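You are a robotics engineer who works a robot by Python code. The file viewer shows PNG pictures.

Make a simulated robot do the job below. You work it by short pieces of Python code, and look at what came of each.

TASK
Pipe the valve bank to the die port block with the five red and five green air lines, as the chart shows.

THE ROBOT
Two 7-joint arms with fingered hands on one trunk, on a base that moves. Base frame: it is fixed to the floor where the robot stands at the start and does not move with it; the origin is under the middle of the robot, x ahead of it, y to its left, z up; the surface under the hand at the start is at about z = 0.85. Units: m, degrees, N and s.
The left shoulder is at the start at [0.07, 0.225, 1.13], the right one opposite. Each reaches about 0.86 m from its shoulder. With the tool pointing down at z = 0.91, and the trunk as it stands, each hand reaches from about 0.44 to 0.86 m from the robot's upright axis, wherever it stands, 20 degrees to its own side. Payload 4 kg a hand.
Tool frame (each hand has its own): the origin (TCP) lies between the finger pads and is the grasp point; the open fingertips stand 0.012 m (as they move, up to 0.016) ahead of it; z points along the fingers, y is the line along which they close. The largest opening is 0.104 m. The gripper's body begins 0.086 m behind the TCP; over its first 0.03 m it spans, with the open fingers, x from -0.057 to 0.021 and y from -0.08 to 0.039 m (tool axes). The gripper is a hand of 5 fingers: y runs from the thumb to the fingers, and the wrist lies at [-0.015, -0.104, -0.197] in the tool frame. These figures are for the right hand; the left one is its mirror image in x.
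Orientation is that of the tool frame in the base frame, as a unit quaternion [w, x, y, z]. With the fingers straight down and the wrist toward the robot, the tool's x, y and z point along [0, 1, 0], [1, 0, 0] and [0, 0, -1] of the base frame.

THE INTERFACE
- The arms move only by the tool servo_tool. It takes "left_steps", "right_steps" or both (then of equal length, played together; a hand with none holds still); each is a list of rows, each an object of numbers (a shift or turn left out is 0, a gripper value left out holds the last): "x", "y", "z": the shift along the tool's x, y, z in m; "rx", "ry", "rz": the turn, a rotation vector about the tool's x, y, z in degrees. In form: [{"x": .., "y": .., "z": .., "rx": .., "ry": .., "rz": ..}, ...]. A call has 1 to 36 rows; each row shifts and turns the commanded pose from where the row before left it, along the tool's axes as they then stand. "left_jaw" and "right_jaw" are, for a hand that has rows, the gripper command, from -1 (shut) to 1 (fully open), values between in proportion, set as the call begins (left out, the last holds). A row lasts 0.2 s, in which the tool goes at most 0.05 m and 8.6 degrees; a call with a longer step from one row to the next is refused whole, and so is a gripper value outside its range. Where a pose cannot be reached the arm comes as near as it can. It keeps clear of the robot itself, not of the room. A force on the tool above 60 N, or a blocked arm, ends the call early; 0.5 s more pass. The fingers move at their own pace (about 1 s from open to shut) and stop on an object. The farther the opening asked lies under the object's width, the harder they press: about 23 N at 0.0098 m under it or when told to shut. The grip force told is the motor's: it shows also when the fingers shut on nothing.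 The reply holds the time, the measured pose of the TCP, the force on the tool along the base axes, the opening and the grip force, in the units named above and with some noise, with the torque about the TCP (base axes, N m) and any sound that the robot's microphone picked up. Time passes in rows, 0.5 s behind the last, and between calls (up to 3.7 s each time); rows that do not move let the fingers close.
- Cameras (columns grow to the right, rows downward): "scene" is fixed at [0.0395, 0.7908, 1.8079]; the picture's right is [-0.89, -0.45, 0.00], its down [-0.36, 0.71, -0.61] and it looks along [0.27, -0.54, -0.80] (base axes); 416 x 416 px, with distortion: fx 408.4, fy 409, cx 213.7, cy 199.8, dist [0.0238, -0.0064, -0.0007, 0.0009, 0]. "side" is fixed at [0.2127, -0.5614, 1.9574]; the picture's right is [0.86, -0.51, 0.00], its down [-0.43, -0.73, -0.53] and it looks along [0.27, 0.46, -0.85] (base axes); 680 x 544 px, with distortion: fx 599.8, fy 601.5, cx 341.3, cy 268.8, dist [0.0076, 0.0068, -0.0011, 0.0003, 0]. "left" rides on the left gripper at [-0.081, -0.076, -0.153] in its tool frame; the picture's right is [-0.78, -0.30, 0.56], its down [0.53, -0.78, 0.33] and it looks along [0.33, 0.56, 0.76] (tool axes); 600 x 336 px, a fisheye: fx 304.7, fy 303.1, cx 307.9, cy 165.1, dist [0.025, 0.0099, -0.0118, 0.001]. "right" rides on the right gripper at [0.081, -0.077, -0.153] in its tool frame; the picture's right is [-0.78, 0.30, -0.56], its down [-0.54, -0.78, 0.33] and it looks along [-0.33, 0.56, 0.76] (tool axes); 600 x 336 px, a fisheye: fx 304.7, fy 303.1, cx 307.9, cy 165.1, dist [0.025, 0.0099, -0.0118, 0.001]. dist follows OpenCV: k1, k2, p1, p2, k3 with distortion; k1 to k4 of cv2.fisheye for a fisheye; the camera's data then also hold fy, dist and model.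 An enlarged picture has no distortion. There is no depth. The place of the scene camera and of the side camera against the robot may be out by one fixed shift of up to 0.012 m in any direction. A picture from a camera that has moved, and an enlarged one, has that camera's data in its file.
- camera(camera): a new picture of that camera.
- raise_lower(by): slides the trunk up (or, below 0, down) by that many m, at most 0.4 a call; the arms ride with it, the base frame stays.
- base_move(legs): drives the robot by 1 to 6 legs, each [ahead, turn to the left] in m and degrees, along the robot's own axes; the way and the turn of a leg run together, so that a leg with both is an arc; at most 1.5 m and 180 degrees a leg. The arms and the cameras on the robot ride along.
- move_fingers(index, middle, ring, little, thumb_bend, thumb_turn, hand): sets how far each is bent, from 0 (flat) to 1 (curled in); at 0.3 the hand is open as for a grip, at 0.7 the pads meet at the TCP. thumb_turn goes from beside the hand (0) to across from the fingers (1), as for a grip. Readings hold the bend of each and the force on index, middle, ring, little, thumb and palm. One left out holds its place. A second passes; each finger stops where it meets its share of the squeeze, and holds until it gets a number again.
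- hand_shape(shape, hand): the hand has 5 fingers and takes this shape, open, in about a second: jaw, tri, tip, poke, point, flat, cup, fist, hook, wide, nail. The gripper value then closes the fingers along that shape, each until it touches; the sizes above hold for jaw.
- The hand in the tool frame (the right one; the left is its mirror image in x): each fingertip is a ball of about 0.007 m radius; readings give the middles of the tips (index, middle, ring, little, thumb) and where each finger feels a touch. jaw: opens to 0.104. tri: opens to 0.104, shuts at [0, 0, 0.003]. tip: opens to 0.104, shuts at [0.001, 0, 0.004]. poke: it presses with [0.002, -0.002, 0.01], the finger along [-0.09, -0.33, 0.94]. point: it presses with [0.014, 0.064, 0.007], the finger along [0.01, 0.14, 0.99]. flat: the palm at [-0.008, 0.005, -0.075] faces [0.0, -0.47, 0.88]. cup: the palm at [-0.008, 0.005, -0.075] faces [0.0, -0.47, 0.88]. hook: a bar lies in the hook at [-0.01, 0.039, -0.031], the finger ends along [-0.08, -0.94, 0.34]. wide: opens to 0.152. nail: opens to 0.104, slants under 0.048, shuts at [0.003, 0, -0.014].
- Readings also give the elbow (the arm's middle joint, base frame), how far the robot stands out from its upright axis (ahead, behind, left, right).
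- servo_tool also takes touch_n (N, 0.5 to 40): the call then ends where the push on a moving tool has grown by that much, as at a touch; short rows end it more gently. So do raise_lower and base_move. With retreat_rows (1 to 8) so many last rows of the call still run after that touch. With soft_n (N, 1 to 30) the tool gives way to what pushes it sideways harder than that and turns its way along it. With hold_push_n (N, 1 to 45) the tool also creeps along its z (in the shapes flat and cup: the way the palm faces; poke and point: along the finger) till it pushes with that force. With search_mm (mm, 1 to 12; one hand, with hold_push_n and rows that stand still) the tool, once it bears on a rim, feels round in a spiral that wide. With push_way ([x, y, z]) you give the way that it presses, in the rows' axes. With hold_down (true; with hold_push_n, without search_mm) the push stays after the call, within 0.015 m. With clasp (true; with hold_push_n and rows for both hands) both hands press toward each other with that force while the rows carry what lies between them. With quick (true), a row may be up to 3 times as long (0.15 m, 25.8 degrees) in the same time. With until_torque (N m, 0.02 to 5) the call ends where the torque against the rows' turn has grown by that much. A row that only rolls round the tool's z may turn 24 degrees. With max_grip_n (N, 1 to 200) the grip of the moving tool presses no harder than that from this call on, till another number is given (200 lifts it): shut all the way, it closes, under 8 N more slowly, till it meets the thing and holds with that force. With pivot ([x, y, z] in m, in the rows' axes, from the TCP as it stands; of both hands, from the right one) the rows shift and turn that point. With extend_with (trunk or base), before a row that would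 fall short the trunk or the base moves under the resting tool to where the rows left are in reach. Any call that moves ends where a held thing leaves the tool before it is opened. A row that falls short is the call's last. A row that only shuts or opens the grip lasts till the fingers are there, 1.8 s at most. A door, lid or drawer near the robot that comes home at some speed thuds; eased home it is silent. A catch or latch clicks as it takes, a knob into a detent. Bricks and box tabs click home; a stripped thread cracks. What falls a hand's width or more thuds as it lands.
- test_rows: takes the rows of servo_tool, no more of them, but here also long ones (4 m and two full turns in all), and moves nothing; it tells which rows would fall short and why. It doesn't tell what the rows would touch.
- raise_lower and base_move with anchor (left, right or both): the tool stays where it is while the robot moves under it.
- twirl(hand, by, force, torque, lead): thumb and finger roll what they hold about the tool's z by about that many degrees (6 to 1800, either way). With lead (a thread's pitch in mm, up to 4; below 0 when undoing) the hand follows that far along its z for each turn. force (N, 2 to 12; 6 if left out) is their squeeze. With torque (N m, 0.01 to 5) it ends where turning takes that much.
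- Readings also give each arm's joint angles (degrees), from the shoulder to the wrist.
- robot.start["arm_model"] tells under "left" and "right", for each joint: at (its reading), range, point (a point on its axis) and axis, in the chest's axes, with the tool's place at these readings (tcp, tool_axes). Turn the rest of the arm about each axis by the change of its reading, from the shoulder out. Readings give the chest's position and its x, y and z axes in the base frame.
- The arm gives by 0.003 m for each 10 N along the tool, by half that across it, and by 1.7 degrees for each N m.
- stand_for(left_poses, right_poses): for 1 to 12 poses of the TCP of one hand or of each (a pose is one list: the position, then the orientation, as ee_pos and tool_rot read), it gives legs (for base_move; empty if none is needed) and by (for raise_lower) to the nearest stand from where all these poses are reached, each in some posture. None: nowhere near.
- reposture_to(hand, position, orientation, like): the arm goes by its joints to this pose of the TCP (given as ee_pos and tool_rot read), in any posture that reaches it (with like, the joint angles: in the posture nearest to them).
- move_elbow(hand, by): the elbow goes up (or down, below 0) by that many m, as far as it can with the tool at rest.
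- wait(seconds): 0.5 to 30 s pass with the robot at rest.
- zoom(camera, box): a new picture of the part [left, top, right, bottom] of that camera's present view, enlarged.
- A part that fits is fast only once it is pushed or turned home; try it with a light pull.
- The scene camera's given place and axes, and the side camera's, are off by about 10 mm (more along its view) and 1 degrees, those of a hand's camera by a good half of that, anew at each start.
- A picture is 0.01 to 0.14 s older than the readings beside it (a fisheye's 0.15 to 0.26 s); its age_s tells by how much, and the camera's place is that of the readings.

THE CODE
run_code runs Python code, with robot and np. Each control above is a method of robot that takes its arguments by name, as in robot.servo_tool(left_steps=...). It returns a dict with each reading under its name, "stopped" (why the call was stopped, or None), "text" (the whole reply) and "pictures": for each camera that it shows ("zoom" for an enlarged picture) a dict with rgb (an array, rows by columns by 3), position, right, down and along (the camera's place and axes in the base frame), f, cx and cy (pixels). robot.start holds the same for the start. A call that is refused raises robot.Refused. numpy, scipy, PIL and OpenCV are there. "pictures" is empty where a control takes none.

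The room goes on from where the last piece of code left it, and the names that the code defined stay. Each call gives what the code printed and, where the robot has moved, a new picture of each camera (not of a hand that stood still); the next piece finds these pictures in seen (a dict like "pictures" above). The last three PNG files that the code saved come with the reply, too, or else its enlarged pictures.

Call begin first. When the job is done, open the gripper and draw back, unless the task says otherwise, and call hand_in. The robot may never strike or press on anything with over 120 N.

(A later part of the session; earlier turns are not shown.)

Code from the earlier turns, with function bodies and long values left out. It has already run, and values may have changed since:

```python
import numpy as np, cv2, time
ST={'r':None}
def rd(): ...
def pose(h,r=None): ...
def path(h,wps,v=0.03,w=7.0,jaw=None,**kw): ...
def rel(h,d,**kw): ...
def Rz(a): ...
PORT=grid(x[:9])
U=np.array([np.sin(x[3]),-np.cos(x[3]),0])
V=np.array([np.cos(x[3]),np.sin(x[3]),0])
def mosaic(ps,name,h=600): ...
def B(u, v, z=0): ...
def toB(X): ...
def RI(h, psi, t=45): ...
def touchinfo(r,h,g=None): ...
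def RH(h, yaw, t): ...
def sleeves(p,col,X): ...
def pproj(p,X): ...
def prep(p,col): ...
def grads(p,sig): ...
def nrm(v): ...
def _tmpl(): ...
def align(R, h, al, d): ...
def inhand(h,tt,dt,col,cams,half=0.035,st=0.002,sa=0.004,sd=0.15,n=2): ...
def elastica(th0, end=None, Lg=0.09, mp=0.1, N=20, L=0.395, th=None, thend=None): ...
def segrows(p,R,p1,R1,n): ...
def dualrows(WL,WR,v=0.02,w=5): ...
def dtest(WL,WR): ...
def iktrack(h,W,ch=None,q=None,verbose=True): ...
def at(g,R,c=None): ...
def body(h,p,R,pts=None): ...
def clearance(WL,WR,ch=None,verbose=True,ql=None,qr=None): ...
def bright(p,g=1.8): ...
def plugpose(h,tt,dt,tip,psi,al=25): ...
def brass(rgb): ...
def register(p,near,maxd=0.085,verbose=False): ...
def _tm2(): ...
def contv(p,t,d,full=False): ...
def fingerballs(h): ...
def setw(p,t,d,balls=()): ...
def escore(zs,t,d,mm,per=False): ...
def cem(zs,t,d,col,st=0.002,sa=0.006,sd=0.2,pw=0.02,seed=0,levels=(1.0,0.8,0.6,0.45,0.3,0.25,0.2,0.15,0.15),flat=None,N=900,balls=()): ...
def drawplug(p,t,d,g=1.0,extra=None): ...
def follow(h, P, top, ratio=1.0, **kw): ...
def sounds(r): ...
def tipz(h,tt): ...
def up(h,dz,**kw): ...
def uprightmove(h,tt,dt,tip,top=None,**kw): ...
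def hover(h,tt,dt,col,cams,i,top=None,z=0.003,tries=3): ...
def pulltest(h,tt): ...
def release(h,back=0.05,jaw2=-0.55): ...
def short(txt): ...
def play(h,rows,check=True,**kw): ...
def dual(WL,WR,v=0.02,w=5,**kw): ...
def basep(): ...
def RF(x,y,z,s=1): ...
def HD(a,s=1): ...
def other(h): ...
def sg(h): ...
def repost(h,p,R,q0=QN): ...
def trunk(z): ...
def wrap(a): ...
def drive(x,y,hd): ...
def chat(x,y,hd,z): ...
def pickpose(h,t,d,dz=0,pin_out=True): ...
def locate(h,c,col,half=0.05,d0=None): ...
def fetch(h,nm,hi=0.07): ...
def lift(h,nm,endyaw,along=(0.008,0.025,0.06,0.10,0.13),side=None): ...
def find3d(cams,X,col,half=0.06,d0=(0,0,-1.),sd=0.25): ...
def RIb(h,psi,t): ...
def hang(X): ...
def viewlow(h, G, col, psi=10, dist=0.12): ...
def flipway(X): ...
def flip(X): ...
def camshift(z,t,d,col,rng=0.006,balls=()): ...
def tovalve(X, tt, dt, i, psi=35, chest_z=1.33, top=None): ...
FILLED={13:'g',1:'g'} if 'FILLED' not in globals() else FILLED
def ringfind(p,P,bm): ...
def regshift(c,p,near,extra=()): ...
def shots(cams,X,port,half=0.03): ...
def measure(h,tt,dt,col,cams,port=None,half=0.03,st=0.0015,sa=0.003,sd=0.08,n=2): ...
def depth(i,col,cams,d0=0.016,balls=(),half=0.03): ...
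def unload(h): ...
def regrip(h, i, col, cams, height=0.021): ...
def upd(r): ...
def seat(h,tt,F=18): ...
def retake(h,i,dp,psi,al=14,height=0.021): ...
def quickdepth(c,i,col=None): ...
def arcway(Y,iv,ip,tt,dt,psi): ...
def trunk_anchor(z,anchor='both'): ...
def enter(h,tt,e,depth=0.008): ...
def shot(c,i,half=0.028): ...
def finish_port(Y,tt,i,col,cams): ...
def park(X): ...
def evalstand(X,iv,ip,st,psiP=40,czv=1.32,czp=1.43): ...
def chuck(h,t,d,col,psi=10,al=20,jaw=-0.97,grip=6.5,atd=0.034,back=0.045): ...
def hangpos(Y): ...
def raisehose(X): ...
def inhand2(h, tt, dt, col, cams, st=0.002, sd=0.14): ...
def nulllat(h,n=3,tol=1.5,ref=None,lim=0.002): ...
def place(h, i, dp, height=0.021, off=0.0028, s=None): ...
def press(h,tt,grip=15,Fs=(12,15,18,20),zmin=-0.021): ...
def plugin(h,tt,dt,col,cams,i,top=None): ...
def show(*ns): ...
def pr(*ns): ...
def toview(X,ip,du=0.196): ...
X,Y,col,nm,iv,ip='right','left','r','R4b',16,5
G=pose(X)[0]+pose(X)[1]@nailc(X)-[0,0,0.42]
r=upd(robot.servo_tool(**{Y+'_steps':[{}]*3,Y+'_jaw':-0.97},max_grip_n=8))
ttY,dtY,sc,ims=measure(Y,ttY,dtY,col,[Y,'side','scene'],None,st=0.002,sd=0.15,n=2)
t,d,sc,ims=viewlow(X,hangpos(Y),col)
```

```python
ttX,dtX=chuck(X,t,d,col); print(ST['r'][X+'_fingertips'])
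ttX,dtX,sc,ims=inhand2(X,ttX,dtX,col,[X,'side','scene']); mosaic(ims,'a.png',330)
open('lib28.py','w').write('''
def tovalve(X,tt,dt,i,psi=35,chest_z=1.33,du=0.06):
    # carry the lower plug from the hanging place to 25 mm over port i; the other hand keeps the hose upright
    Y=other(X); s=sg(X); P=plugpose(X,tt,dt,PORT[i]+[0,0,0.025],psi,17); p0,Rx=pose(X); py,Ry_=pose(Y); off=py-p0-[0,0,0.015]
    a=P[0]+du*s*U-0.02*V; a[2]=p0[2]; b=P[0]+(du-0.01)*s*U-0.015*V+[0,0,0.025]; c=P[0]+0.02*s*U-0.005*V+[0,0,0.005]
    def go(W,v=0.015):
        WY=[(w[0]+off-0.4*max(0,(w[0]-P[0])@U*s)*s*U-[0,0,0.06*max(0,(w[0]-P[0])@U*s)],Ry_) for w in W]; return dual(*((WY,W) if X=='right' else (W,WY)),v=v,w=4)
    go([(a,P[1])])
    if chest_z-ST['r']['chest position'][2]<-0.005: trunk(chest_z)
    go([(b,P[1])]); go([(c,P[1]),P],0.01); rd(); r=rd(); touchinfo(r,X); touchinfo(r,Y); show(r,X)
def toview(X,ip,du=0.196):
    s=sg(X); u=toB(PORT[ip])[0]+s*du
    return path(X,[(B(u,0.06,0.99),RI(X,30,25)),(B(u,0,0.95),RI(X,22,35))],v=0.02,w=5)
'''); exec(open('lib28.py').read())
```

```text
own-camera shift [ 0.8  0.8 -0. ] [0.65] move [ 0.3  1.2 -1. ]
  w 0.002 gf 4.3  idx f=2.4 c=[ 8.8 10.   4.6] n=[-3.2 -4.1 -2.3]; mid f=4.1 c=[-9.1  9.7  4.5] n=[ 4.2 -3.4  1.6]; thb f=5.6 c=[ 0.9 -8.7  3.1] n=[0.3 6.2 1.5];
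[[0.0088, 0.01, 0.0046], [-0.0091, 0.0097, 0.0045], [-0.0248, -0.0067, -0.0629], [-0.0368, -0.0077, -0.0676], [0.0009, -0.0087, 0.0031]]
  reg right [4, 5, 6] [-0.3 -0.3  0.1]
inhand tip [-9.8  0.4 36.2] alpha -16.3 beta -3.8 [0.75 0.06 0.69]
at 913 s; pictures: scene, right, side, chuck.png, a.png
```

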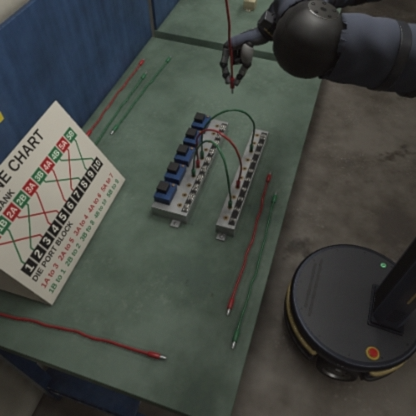

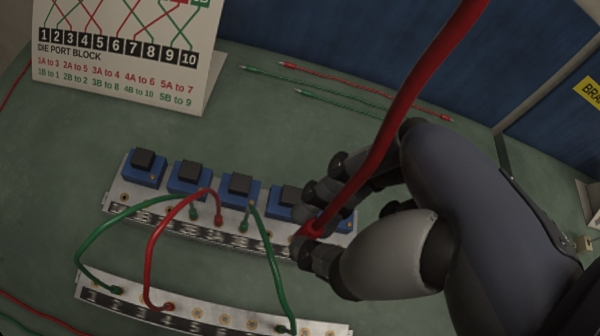

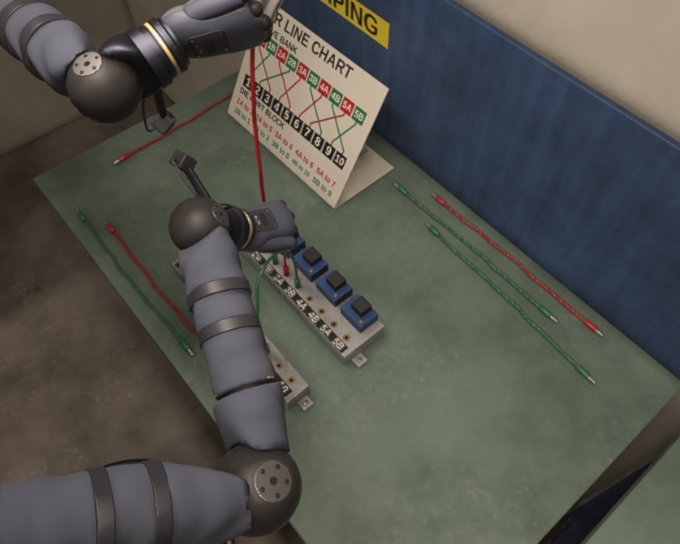

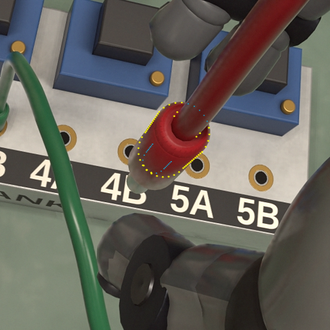

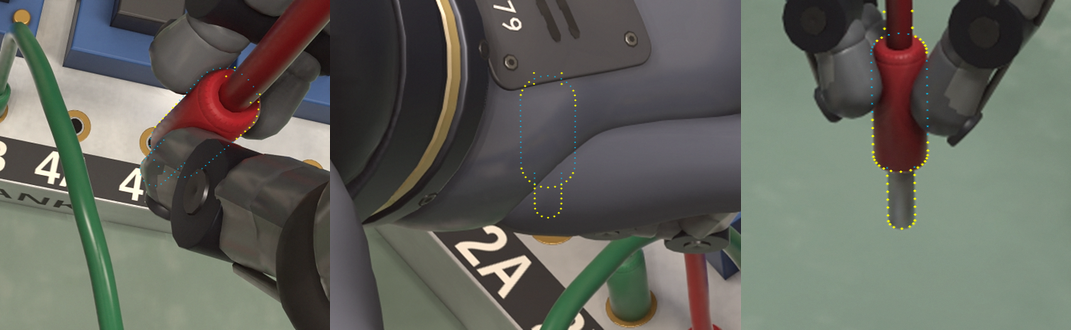

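```python
tovalve(X,ttX,dtX,iv,psi=22,chest_z=1.32,du=0.12)
ttX,dtX,sc,ims=measure(X,ttX,dtX,col,[X,'scene'],PORT[iv],st=.002,n=3); mosaic(ims,'a.png',380)
```

```text
w 0.0008 gf 4.4  idx f=2.0 c=[ 8.8 10.   4.6] n=[-3.9 -4.3 -1.3]; mid f=4.3 c=[-9.1  9.7  4.5] n=[ 3.8 -3.8  1. ]; thb f=5.3 c=[-0.7 -8.4  3.7] n=[ 1.4  3.7 -0.2];
  w 0.0005 gf 8.2  idx f=1.7 c=[-7.3  1.6  2.8] n=[2.1 0.6 0.7]; mid f=7.6 c=[9.  8.6 5.1] n=[-2.6 -2.4  0.6]; thb f=7.7 c=[-1.8 -8.8  3.1] n=[ 1.3  4.7 -0.3];
None pos [0.4656, -0.0073, 0.9545] q [-0.062, 0.769, 0.624, 0.129] F [-0.4, -0.1, 0.2] w 0.0008 gf 4.4 J [55.1, 12.3, -71.7, 78.8, 15.4, -72.3, 91.2] elb [0.2078, -0.3309, 1.1328]
  reg right [16, 12] [-0.1 -0.4  0.7]
inhand tip [-8.7  0.7 37.5] alpha -14.0 beta -2.2 [0.61 0.38]
  tip-port u,v,z mm [-1.16  2.03 25.89] tilt u,v deg [-1.3  2.2]
at 923 s; pictures: scene, right, left, side, a.png
```

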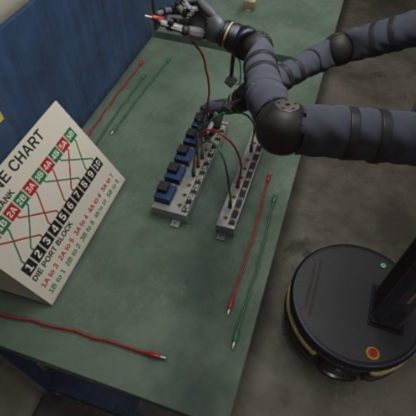

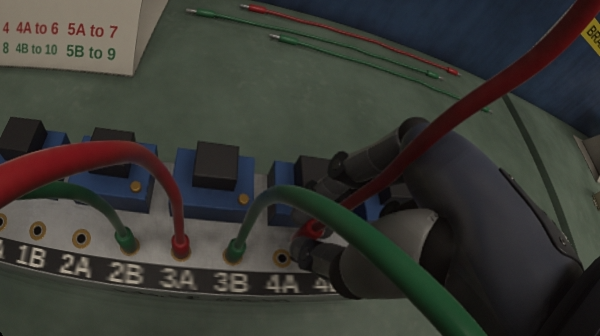

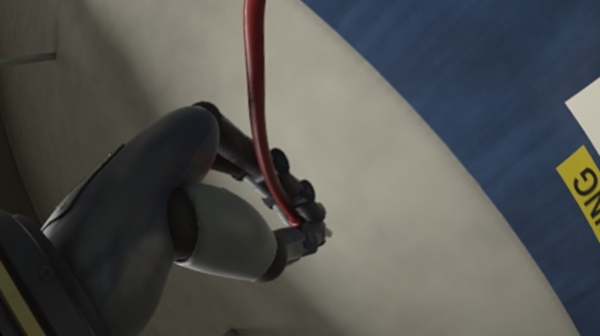

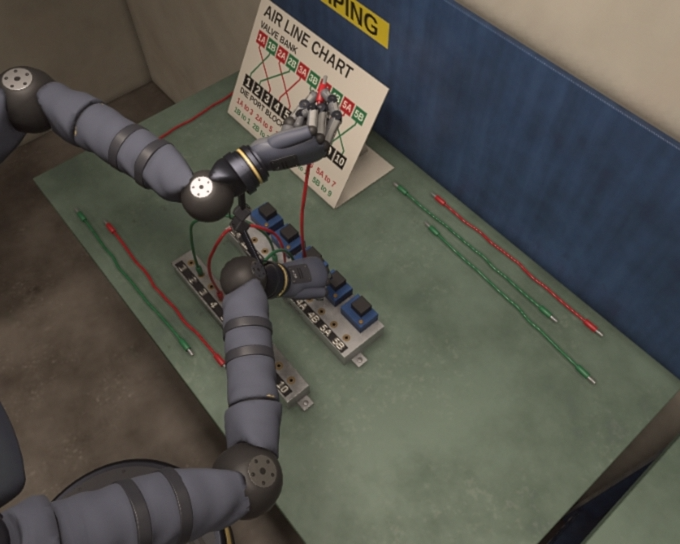

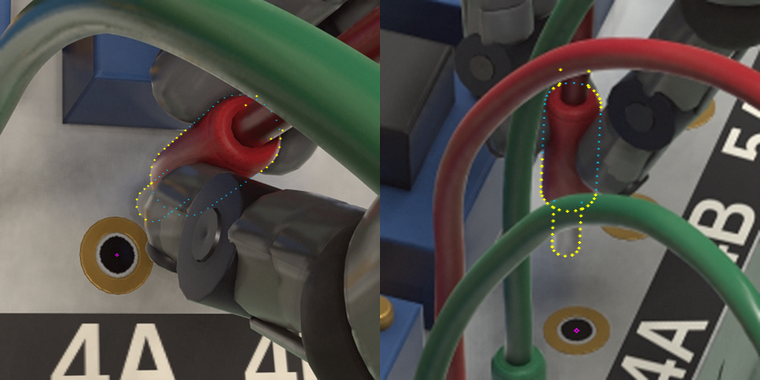

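```python
ok,ttX=plugin(X,ttX,dtX,col,[X,'scene'],iv,top=np.zeros(3)); print(ok)
```

```text
reg right [12] [-0.3 -0.5 -0.3]
inhand tip [-8.8  1.5 37.2] alpha -14.5 beta -2.8 [0.52 0.54]
  tip-port u,v,z mm [-1.1   0.24  2.83] tilt u,v deg [-0.2 -0.5]
  reg right [16, 12] [-0.5 -0.6 -1. ]
inhand tip [-8.9 -0.5 36.5] alpha -14.7 beta -1.6 [0.64 0.51]
  tip-port u,v,z mm [ 0.39 -0.34  3.01] tilt u,v deg [0.6 1.1]
enter: tip z -8.4 [-1.1, -0.1, 2.7]
  w 0.0003 gf 6.7  idx f=3.0 c=[ 8.8 10.   4.6] n=[-4.6 -4.1 -1.8]; mid f=4.8 c=[-9.1  9.7  4.5] n=[ 3.9 -3.7  1.9]; thb f=7.5 c=[-0.7 -8.4  3.7] n=[1.1 5.3 1.1];
first push tip z -11.3 [-1.5, -0.8, 6.7]
  w 0.0119 gf 0.0 
  reg right [17, 12] [ 0.4  0.2 -0.4]
port 16 tip-port mm [  1.92  -0.33 -10.31] tilt [ 3.9 -0.7] [0.64 0.28]
place err [-0.2 -0.6  0.5]
  w 0.0023 gf 14.9  idx f=3.8 c=[8.1 3.1 3.3] n=[-3.4  1.4 -2.2]; mid f=8.2 c=[-9.4 10.3  4.2] n=[ 3.1 -3.1  0. ]; thb f=13.0 c=[ 0.3 -8.2  2.7] n=[-1.7  5.3  0.4];
 push 12 lat [-0.5  0.1] tip z -12.3 [-2.5, -0.6, 10.3] None [] [5.8, 12.6, 0.0, 0.0, 14.4, 0.1]
 push 15 lat [-0.8 -0.2] tip z -14.1 [-1.7, -0.6, 14.5] None [] [6.3, 13.4, 0.1, 0.0, 15.0, 0.0]
 push 18 lat [-1.8 -0.9] tip z -14.3 [-2.2, -0.3, 15.2] None [] [6.6, 14.5, 0.0, 0.0, 15.0, 0.0]
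 push 20 lat [-1.2 -1. ] tip z -18.1 [-0.5, -0.2, 18.3] None [] [7.1, 15.3, 0.1, 0.0, 15.5, 0.1]
NO SNAP []
False
at 954 s; pictures: scene, right, left, side, a.png, b.png
```

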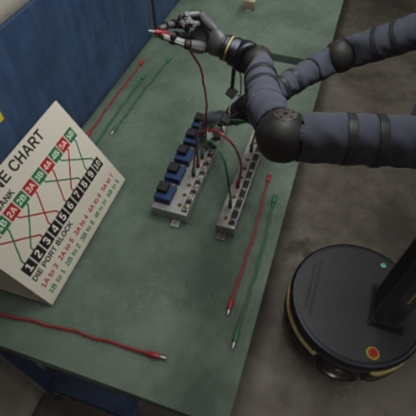

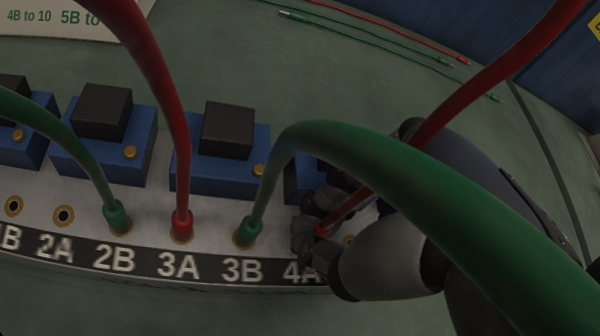

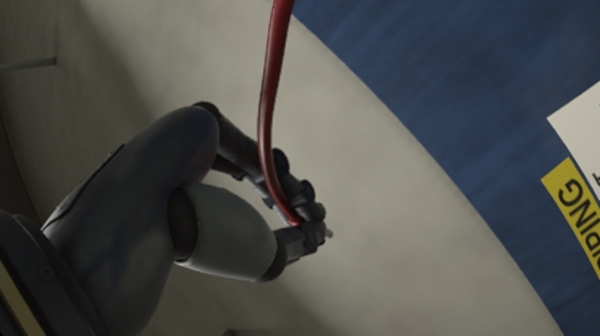

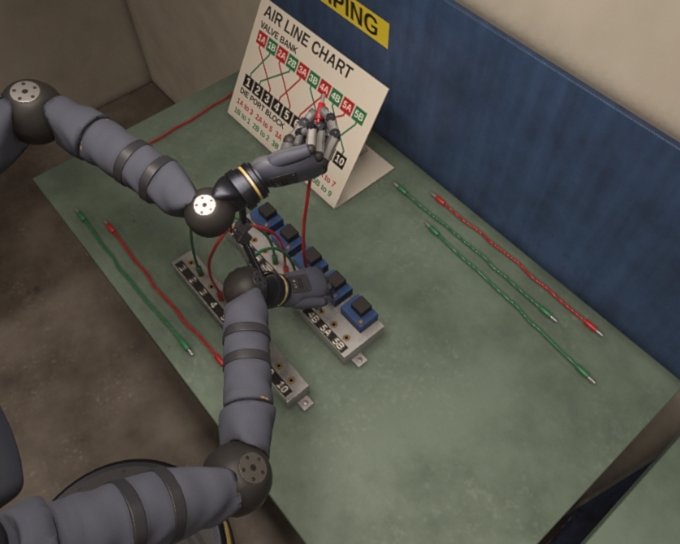

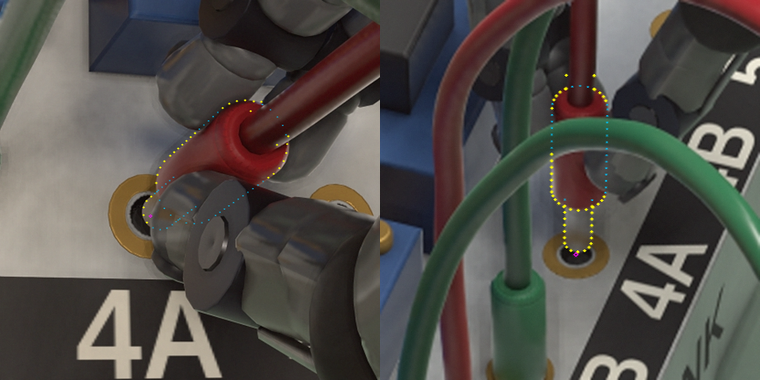

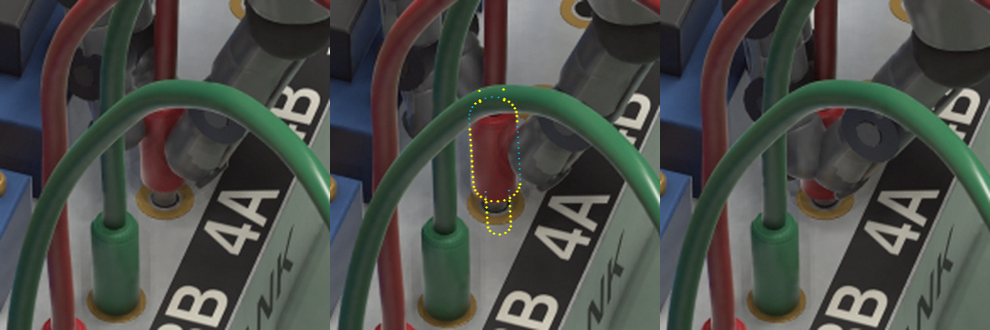

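```python
r=upd(robot.wait(seconds=1)); touchinfo(r,X); show(r,X); print(tipz(X,ttX),r[X+'_ft_torque'] if X+'_ft_torque' in r else [k for k in r if k.startswith(X)])
p,R=pose(X); print([np.round((toB(p+R@np.array(f))-toB(PORT[iv]))*1000,1) for f in r[X+'_fingertips']])
mosaic([shot('scene',iv,0.022),shot('right',iv,0.028),shot('side',iv,0.04)],'a.png',450)
```

```text
w 0.0036 gf 14.9  idx f=7.1 c=[7.2 2.4 1.9] n=[-2.6  1.4 -3.9]; mid f=15.4 c=[-10.8  11.    3.5] n=[ 4.  -3.2  4. ]; thb f=15.7 c=[ 3.  -4.9  2.5] n=[-1.7  4.2 -0.3];
None pos [0.4647, -0.0052, 0.9136] q [-0.056, 0.769, 0.625, 0.12] F [-1.0, -0.9, 17.0] w 0.0036 gf 14.9 J [52.9, 10.0, -73.3, 72.4, 13.0, -68.0, 91.7] elb [0.1991, -0.3192, 1.1241]
-0.01831826872459108 ['right_ee_pos', 'right_tool_rot', 'right_ft_force', 'right_mean force', 'right_torque', 'right_grip_width', 'right_finger_force', 'right_shape', 'right_bend', 'right_finger forces', 'right_fingertips', 'right_touch', 'right_joint angles', 'right_elbow']
[array([-8.8,  2.7, 23.5]), array([10.3,  4.7, 17.9]), array([ 32.7, -24.7,  80.3]), array([ 43.3, -31.1,  82.3]), array([-7.9, -5.4, 21.4])]
at 955 s; pictures: scene, side, a.png
```

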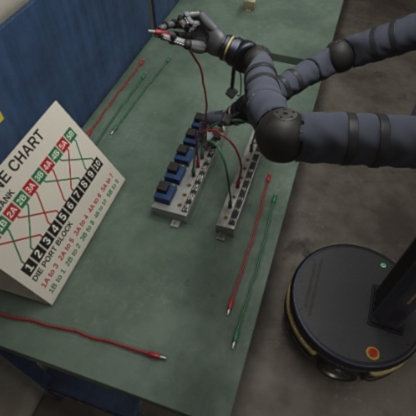

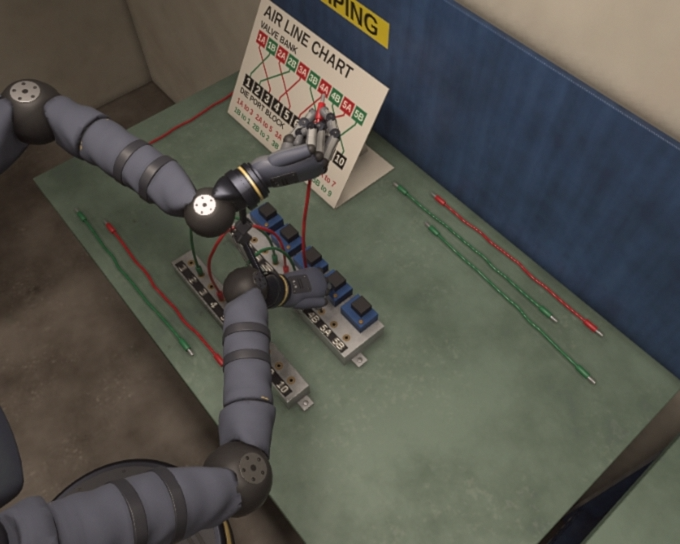

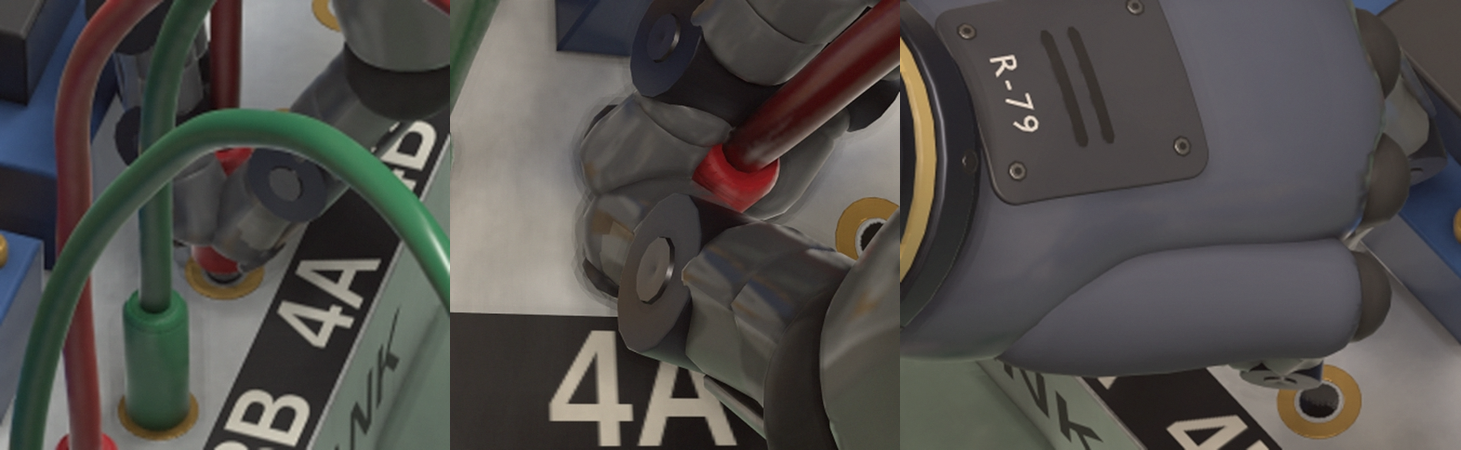

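```python
print(r[X+'_torque'],r[X+'_mean force'])
def again(h,i,col,cams,off=0.002,grip=17,Fs=(12,15,18,21,23),d0=0.0105):
    unload(h); r=upd(robot.servo_tool(**{h+'_steps':[{}]*4,h+'_jaw':-0.76})); touchinfo(r,h); print(r[h+'_torque'],r[h+'_mean force'] if h+'_mean force' in r else '')
    up(h,0.005,rest=1); rd()
    dp,ims=depth(i,col,cams,d0=d0,balls=fingerballs(h)); mosaic(ims,'a.png',380); return dp
dp=again(X,iv,col,[X,'scene'])
```

```text
[-0.11, -0.12, -0.03] [-1.19, -1.18, 17.69]
  w 0.0131 gf 0.1  mid f=1.8 c=[-9.1 12.8  3.5] n=[ 2.3 21.1 -4.5];
[-0.01, 0.01, -0.04] [-1.25, 0.28, 0.19]
  reg right [17, 12] [ 0.8 -0.5 -0.6]
port 16 tip-port mm [  0.6   -1.79 -14.09] tilt [ 0.5 -2.3] [0.64 0.29]
at 961 s; pictures: scene, right, side, a.png
```

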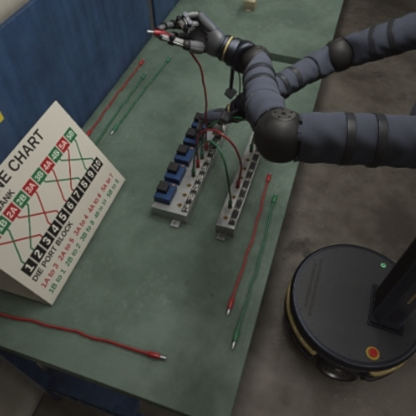

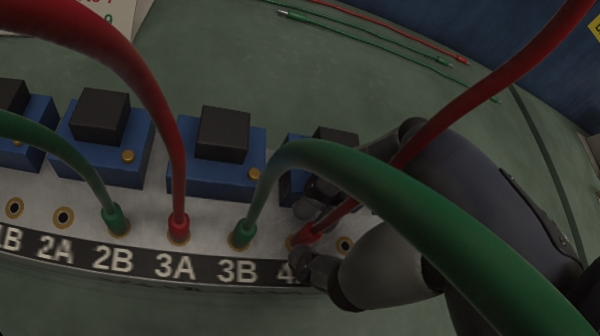

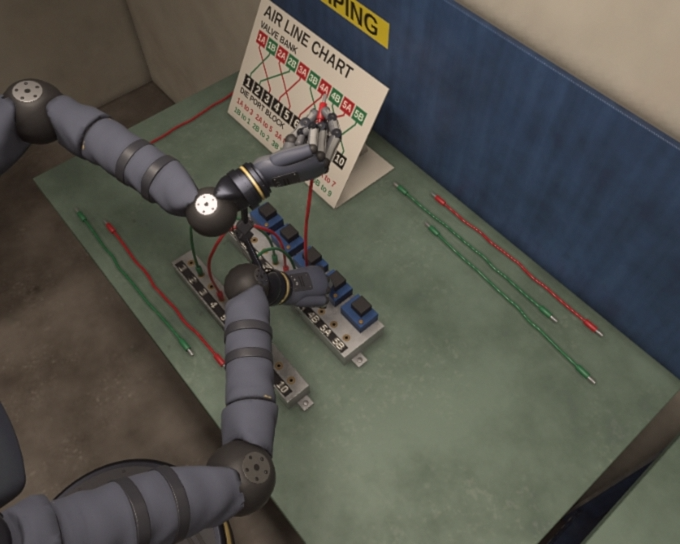

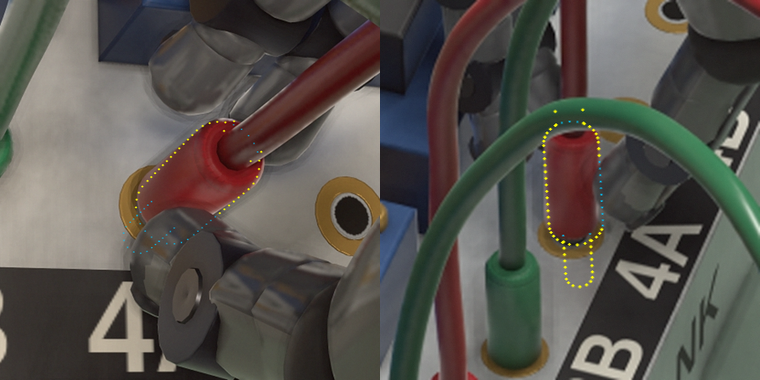

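```python
def yaw_about(h,i,deg):
    p,R=pose(h); Q=Rz(deg); c=PORT[i]*[1,1,0]; return path(h,[(c+Q@(p-c),Q@R)],v=0.004,w=3)
yaw_about(X,iv,-15); rd()
ttX=place(X,iv,0.013,height=0.022,off=0.0024); ok=press(X,ttX,grip=16); r=ST['r']; print(r[X+'_torque']); touchinfo(r,X)
mosaic([shot('scene',iv,0.022),shot('right',iv,0.028)],'a.png',400)
```

```text
place err [ 0.1  0.1 -1.3]
  w 0.0034 gf 10.8  idx f=2.6 c=[8.  2.3 1.2] n=[-4.6  0.8 -1.3]; mid f=7.1 c=[-10.5   9.8   4.8] n=[ 4.2 -3.7  0.1]; thb f=9.4 c=[-0.3 -8.5  3.4] n=[-0.4  4.8 -0.2];
 push 12 lat [-0.5  0.4] tip z -15.4 [-0.6, -1.2, 11.1] None [] [4.8, 14.0, 0.1, 0.0, 16.2, 0.0]
 push 15 lat [-0.5 -0.8] tip z -18.2 [0.0, -0.9, 12.0] None ['heard: snap'] [6.8, 16.3, 0.0, 0.0, 15.7, 0.0]
 seat tip z -18.2 -> -18.7 [-0.6, -1.6, 17.2] [6.7, 16.5, 0.0, 0.1, 16.5, 0.0]
snap [(972.3, 'heard: snap')]
[-0.11, -0.05, 0.01]
  w 0.0037 gf 16.1  idx f=6.7 c=[6.9 3.1 1.7] n=[-2.7  0.4 -1.7]; mid f=16.5 c=[-7.8  9.7  3.8] n=[ 1.6 -2.6  2.7]; thb f=16.5 c=[ 2.3 -8.4  1.8] n=[-2.2  4.9 -0.5];
at 974 s; pictures: scene, right, side, a.png
```

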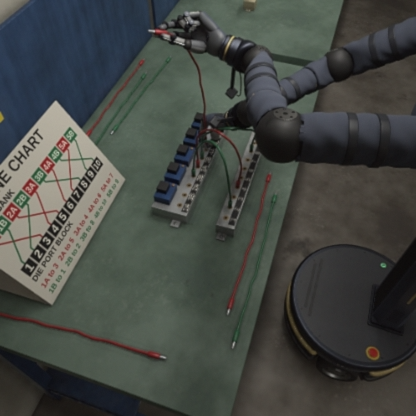

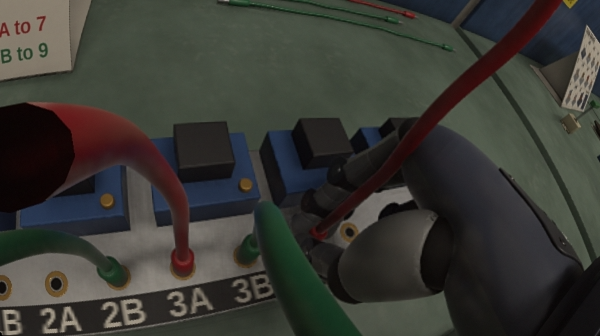

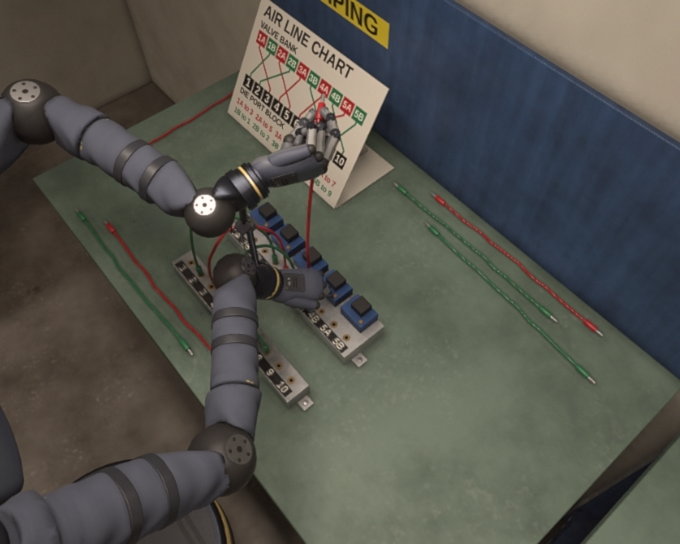

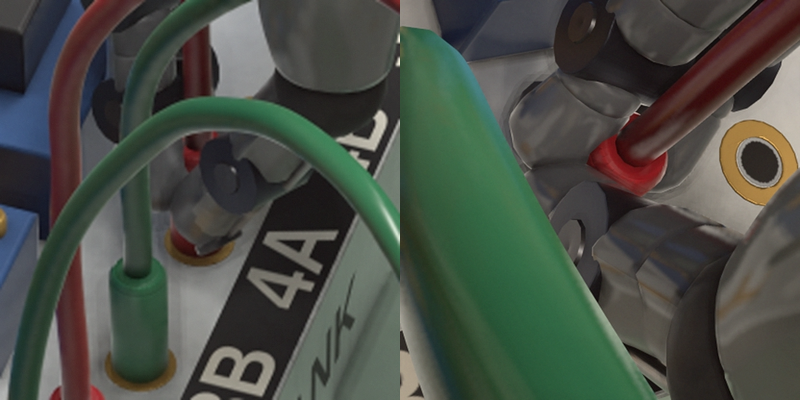

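```python
open('lib29.py','w').write('''
def finish_valve(X,tt,i,col,cams):
    s=sg(X); pulltest(X,tt); release(X); FILLED[i]=col
    r=rel(X,0.04*s*U-0.0*V+[0,0,0.02]); rd()
    dp,ims=depth(i,col,cams); mosaic(ims,'a.png',350); return dp
def again(h,i,col,cams,d0=0.0105):
    unload(h); r=upd(robot.servo_tool(**{h+'_steps':[{}]*4,h+'_jaw':-0.76})); touchinfo(r,h)
    up(h,0.005,rest=1); rd()
    dp,ims=depth(i,col,cams,d0=d0,balls=fingerballs(h)); mosaic(ims,'a.png',380); return dp
def yaw_about(h,i,deg):
    p,R=pose(h); Q=Rz(deg); c=PORT[i]*[1,1,0]; return path(h,[(c+Q@(p-c),Q@R)],v=0.004,w=3)
'''); exec(open('lib29.py').read())
dp=finish_valve(X,ttX,iv,col,[X,'scene'])
```

```text
pull: Fz -5.4 tip z -16.4 []
  w 0.0103 gf 0.0 
  w 0.0221 gf 0.1 
  w 0.0221 gf 0.1 
  reg right [17, 18, 19] [-0.3 -1.1  0.1]
port 16 tip-port mm [  0.28   0.37 -15.87] tilt [0.2 0.3] [0.55 0.42]
at 988 s; pictures: scene, right, side, a.png
```

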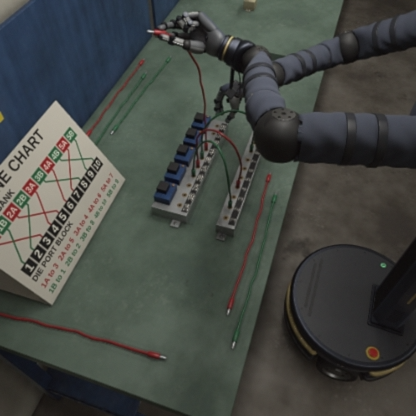

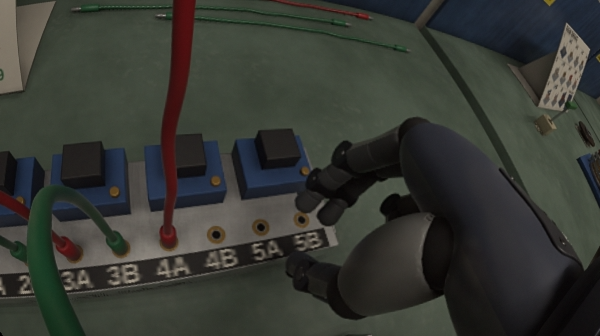

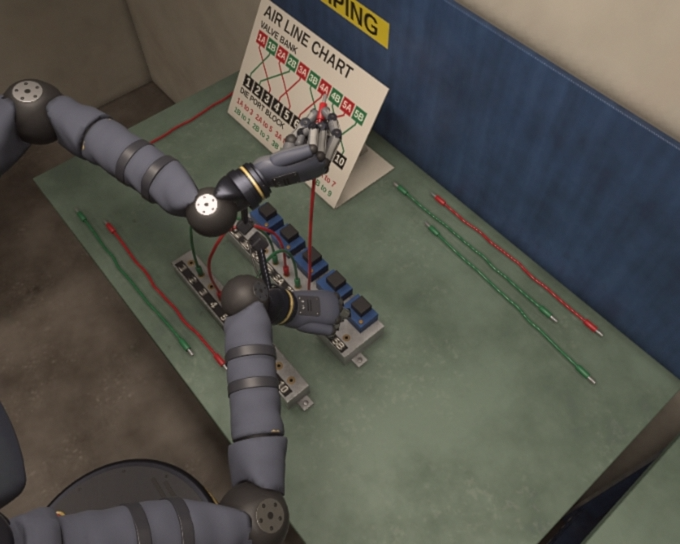

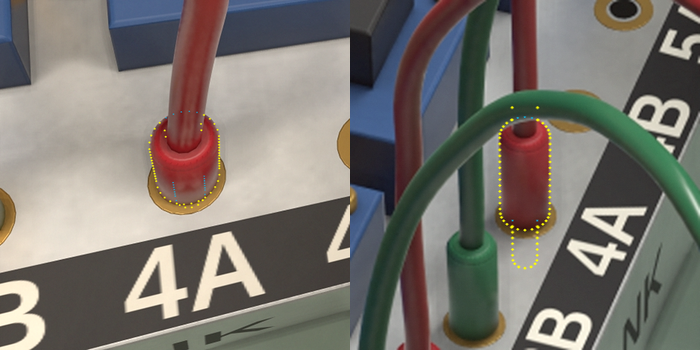

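```python
r=toview(X,ip,0.21); show(r,X)
rel(Y,[0,0,-0.005]); trunk_anchor(1.43); rd()
ttY,dtY,sc,ims=measure(Y,ttY,dtY,col,[Y,'side','scene'],None,st=0.0025,sd=0.2,n=3); mosaic(ims,'b.png',300); touchinfo(ST['r'],Y)
W=arcway(Y,iv,ip,ttY,dtY,42); iktrack(Y,W);
```

```text
None pos [0.3608, -0.1989, 0.9511] q [-0.187, 0.744, 0.597, 0.235] F [0.1, 0.0, 0.3] w 0.0221 gf 0.0 J [28.4, 55.2, -57.5, 117.1, 15.3, -48.7, 101.8] elb [0.0709, -0.5596, 1.1426]
trunk None 1.4316
inhand tip [ 4.6  0.  38.1] alpha 3.5 beta -6.0 [0.34 0.75 0.66]
  w 0.0006 gf 7.3  idx f=2.4 c=[-7.3  1.6  2.8] n=[2.2 0.3 2.8]; mid f=8.2 c=[9.  8.6 5.1] n=[-3.3 -2.8 -0.4]; thb f=7.5 c=[-1.8 -8.8  3.1] n=[ 1.9  4.8 -0.1];
   l [ 79  19 -94  96   0 -79  13] e 0.00 elb [0.17 0.26 1.37] wr [ 0.29 -0.02  1.33]
   l [ 70  26 -80 106  21 -89  28] e 0.00 elb [0.14 0.29 1.33] wr [0.26 0.01 1.35]
   l [ 53  29 -69 117  25 -96  60] e 0.00 elb [0.09 0.3  1.26] wr [0.21 0.02 1.33]
   l [ 33  24 -69 115   1 -99  98] e 0.00 elb [0.03 0.27 1.17] wr [ 0.15 -0.01  1.23]
   l [  32   10  -73   92   -9 -105  109] e 0.00 elb [0.04 0.19 1.15] wr [ 0.19 -0.08  1.15]
   l [ 34   8 -71  83  -7 -99 108] e 0.00 elb [0.06 0.18 1.16] wr [ 0.23 -0.08  1.14]
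at 994 s; pictures: scene, right, left, side, b.png
```

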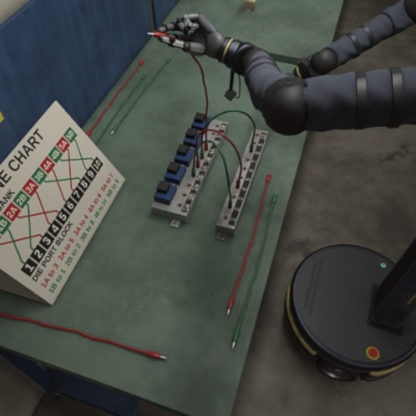

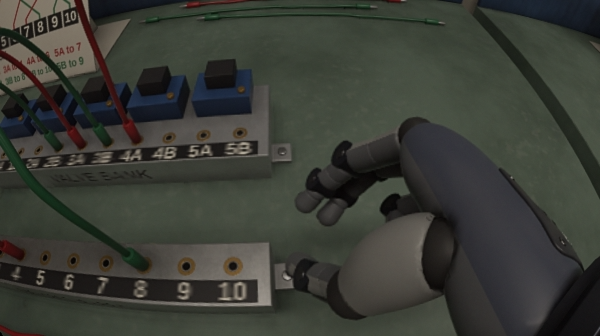

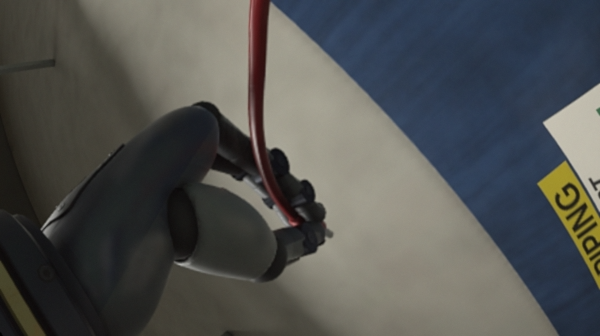

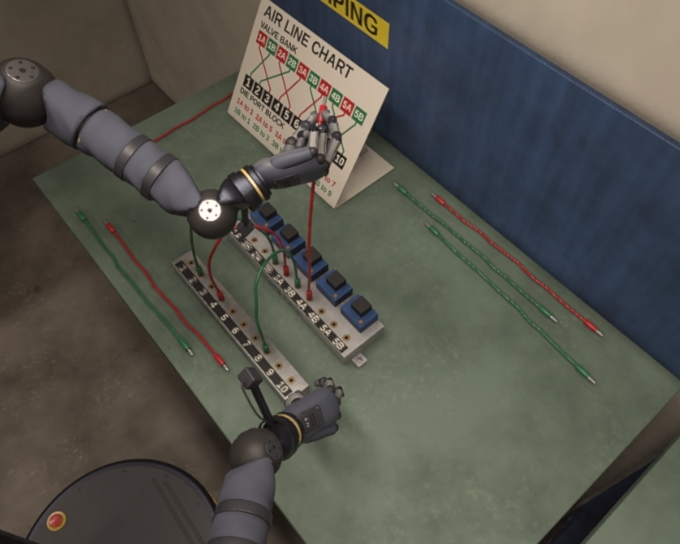

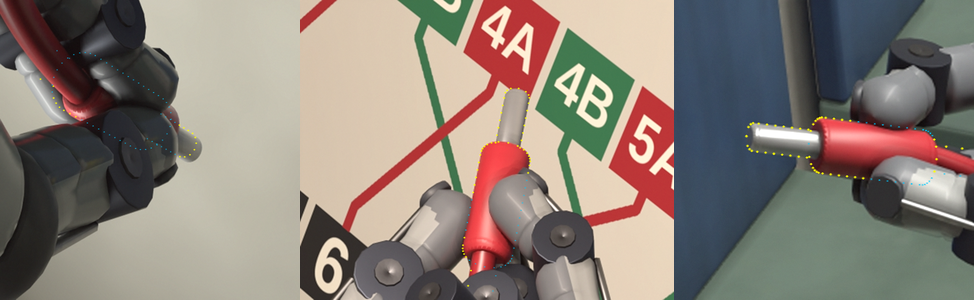

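```python
r=path(Y,W[:3],v=.015,w=4); touchinfo(r,Y); r=path(Y,W[3:],v=.012,w=4); touchinfo(r,Y); rd(); rd()
ttY,dtY,sc,ims=measure(Y,ttY,dtY,col,[Y,X,'scene'],PORT[ip],st=.002,sd=.2,n=3); mosaic(ims,'a.png',380)
```

```text
w 0.0006 gf 7.9  idx f=1.9 c=[-7.3  1.6  2.8] n=[2.3 0.  2.4]; mid f=8.2 c=[9.  8.6 5.1] n=[-2.6 -2.5  0.7]; thb f=7.6 c=[-1.8 -8.8  3.1] n=[2.  4.2 0.1];
  w 0.0006 gf 8.0  idx f=2.2 c=[-7.3  1.6  2.8] n=[2.7 0.1 1.9]; mid f=8.4 c=[9.  8.6 5.1] n=[-3.9 -3.   0. ]; thb f=7.5 c=[-1.8 -8.8  3.1] n=[0.4 4.9 0.1];
  reg left [5, 6, 8, 9] [-1.1 -0.9 -0. ]
  reg right [4, 5, 6, 8, 9] [-1.   0.5  0.4]
inhand tip [ 1.8 -2.  36.8] alpha 3.9 beta -5.5 [0.61 0.42 0.5 ]
  tip-port u,v,z mm [ 2.51 -0.26 26.12] tilt u,v deg [-0.5  0.1]
at 1006 s; pictures: scene, left, side, a.png
```

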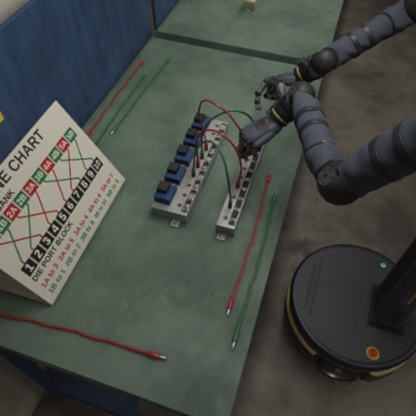

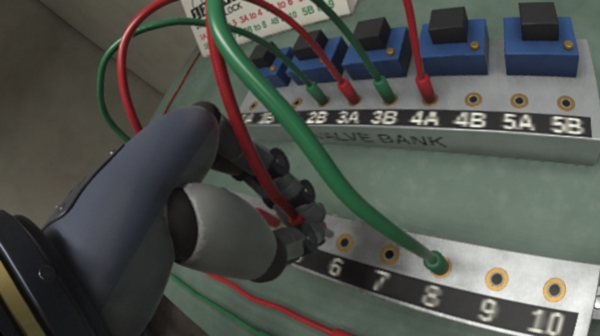

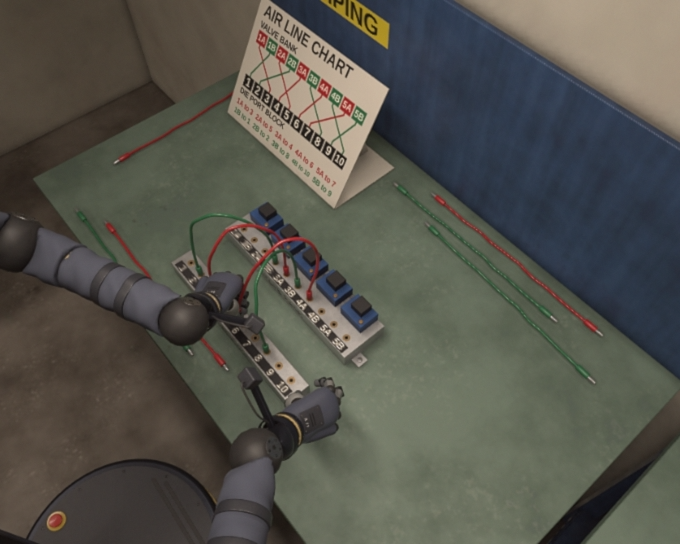

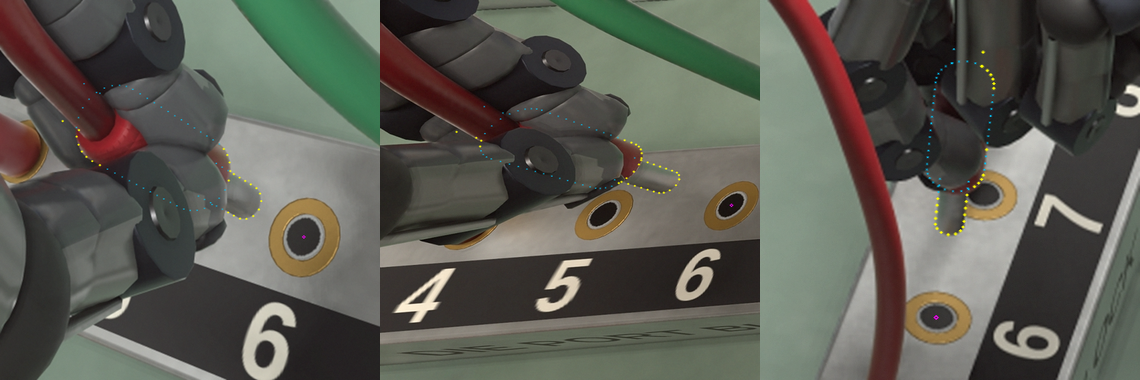

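```python
ok,ttY=plugin(Y,ttY,dtY,col,[Y,'scene',X],ip); print(ok,ST['r'][Y+'_torque'])
```

```text
reg left [5, 6, 8, 9] [-0.8 -1.3 -1.2]
  reg right [5, 6, 8, 9] [-0.9  0.5  0.3]
inhand tip [ 3.3 -2.  38.1] alpha 4.2 beta -5.4 [0.6  0.42 0.49]
  tip-port u,v,z mm [-1.79 -0.51  1.34] tilt u,v deg [-0.5  0. ]
  reg left [5, 6, 8, 9] [-1.   0.1 -0.4]
  reg right [5, 6, 8, 9] [-0.9  0.6  0.1]
inhand tip [ 2.5 -2.5 38.2] alpha 3.9 beta -6.6 [0.61 0.57 0.43]
  tip-port u,v,z mm [ 1.4  -0.12  3.43] tilt u,v deg [ 1.4 -0.8]
  reg left [5, 6, 8, 9] [-0.2 -0.7 -0.1]
  reg right [5, 6, 8, 9] [-0.9  0.5  0.2]
inhand tip [ 3.1 -2.  38.6] alpha 4.0 beta -6.3 [0.57 0.54 0.47]
  tip-port u,v,z mm [-0.35 -0.01  3.04] tilt u,v deg [-0.5  0.2]
enter: tip z -8.9 [-0.4, -0.7, 2.5]
  w 0.0005 gf 8.0  idx f=2.6 c=[-7.3  1.6  2.8] n=[2.2 0.7 3.1]; mid f=9.0 c=[9.  8.6 5.1] n=[-3.4 -2.4 -0.6]; thb f=7.9 c=[-1.8 -8.8  3.1] n=[ 1.6  4.9 -0.1];
first push tip z -11.0 [0.0, 0.9, 5.3]
  w 0.0122 gf 0.1 
  reg left [4, 6, 8, 9] [ 1.  -1.  -0.3]
  reg right [5, 6, 8, 9] [-0.9  0.5  0.2]
port 5 tip-port mm [ -0.26   0.01 -10.32] tilt [-2.8  0.2] [0.43 0.34 0.43]
place err [-1.3  1.2 -1.3]
  w 0.0009 gf 10.1  idx f=5.1 c=[-9.   1.4  4. ] n=[ 4.6 -1.2 -1.3]; mid f=8.9 c=[8.7 4.7 5.3] n=[-3.6 -2.7 -0.9]; thb f=10.3 c=[ -0.5 -14.2   2.2] n=[0.1 6.5 0.5];
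 push 12 lat [-0.6  0.9] tip z -11.4 [-3.2, 3.1, 10.4] None [] [11.5, 23.6, 0.1, 0.0, 17.1, 0.0]
 push 15 lat [-1.9  1.6] tip z -14.8 [-1.8, 0.7, 9.8] None ['heard: snap'] [9.0, 18.8, 0.1, 0.0, 16.9, 0.0]
 seat tip z -15.3 -> -16.7 [-2.3, 1.3, 16.8] [9.5, 20.0, 0.0, 0.1, 18.0, 0.0]
snap [(1038.4, 'heard: snap')]
True [0.04, 0.04, -0.02]
at 1040 s; pictures: scene, left, side, a.png, b.png
```

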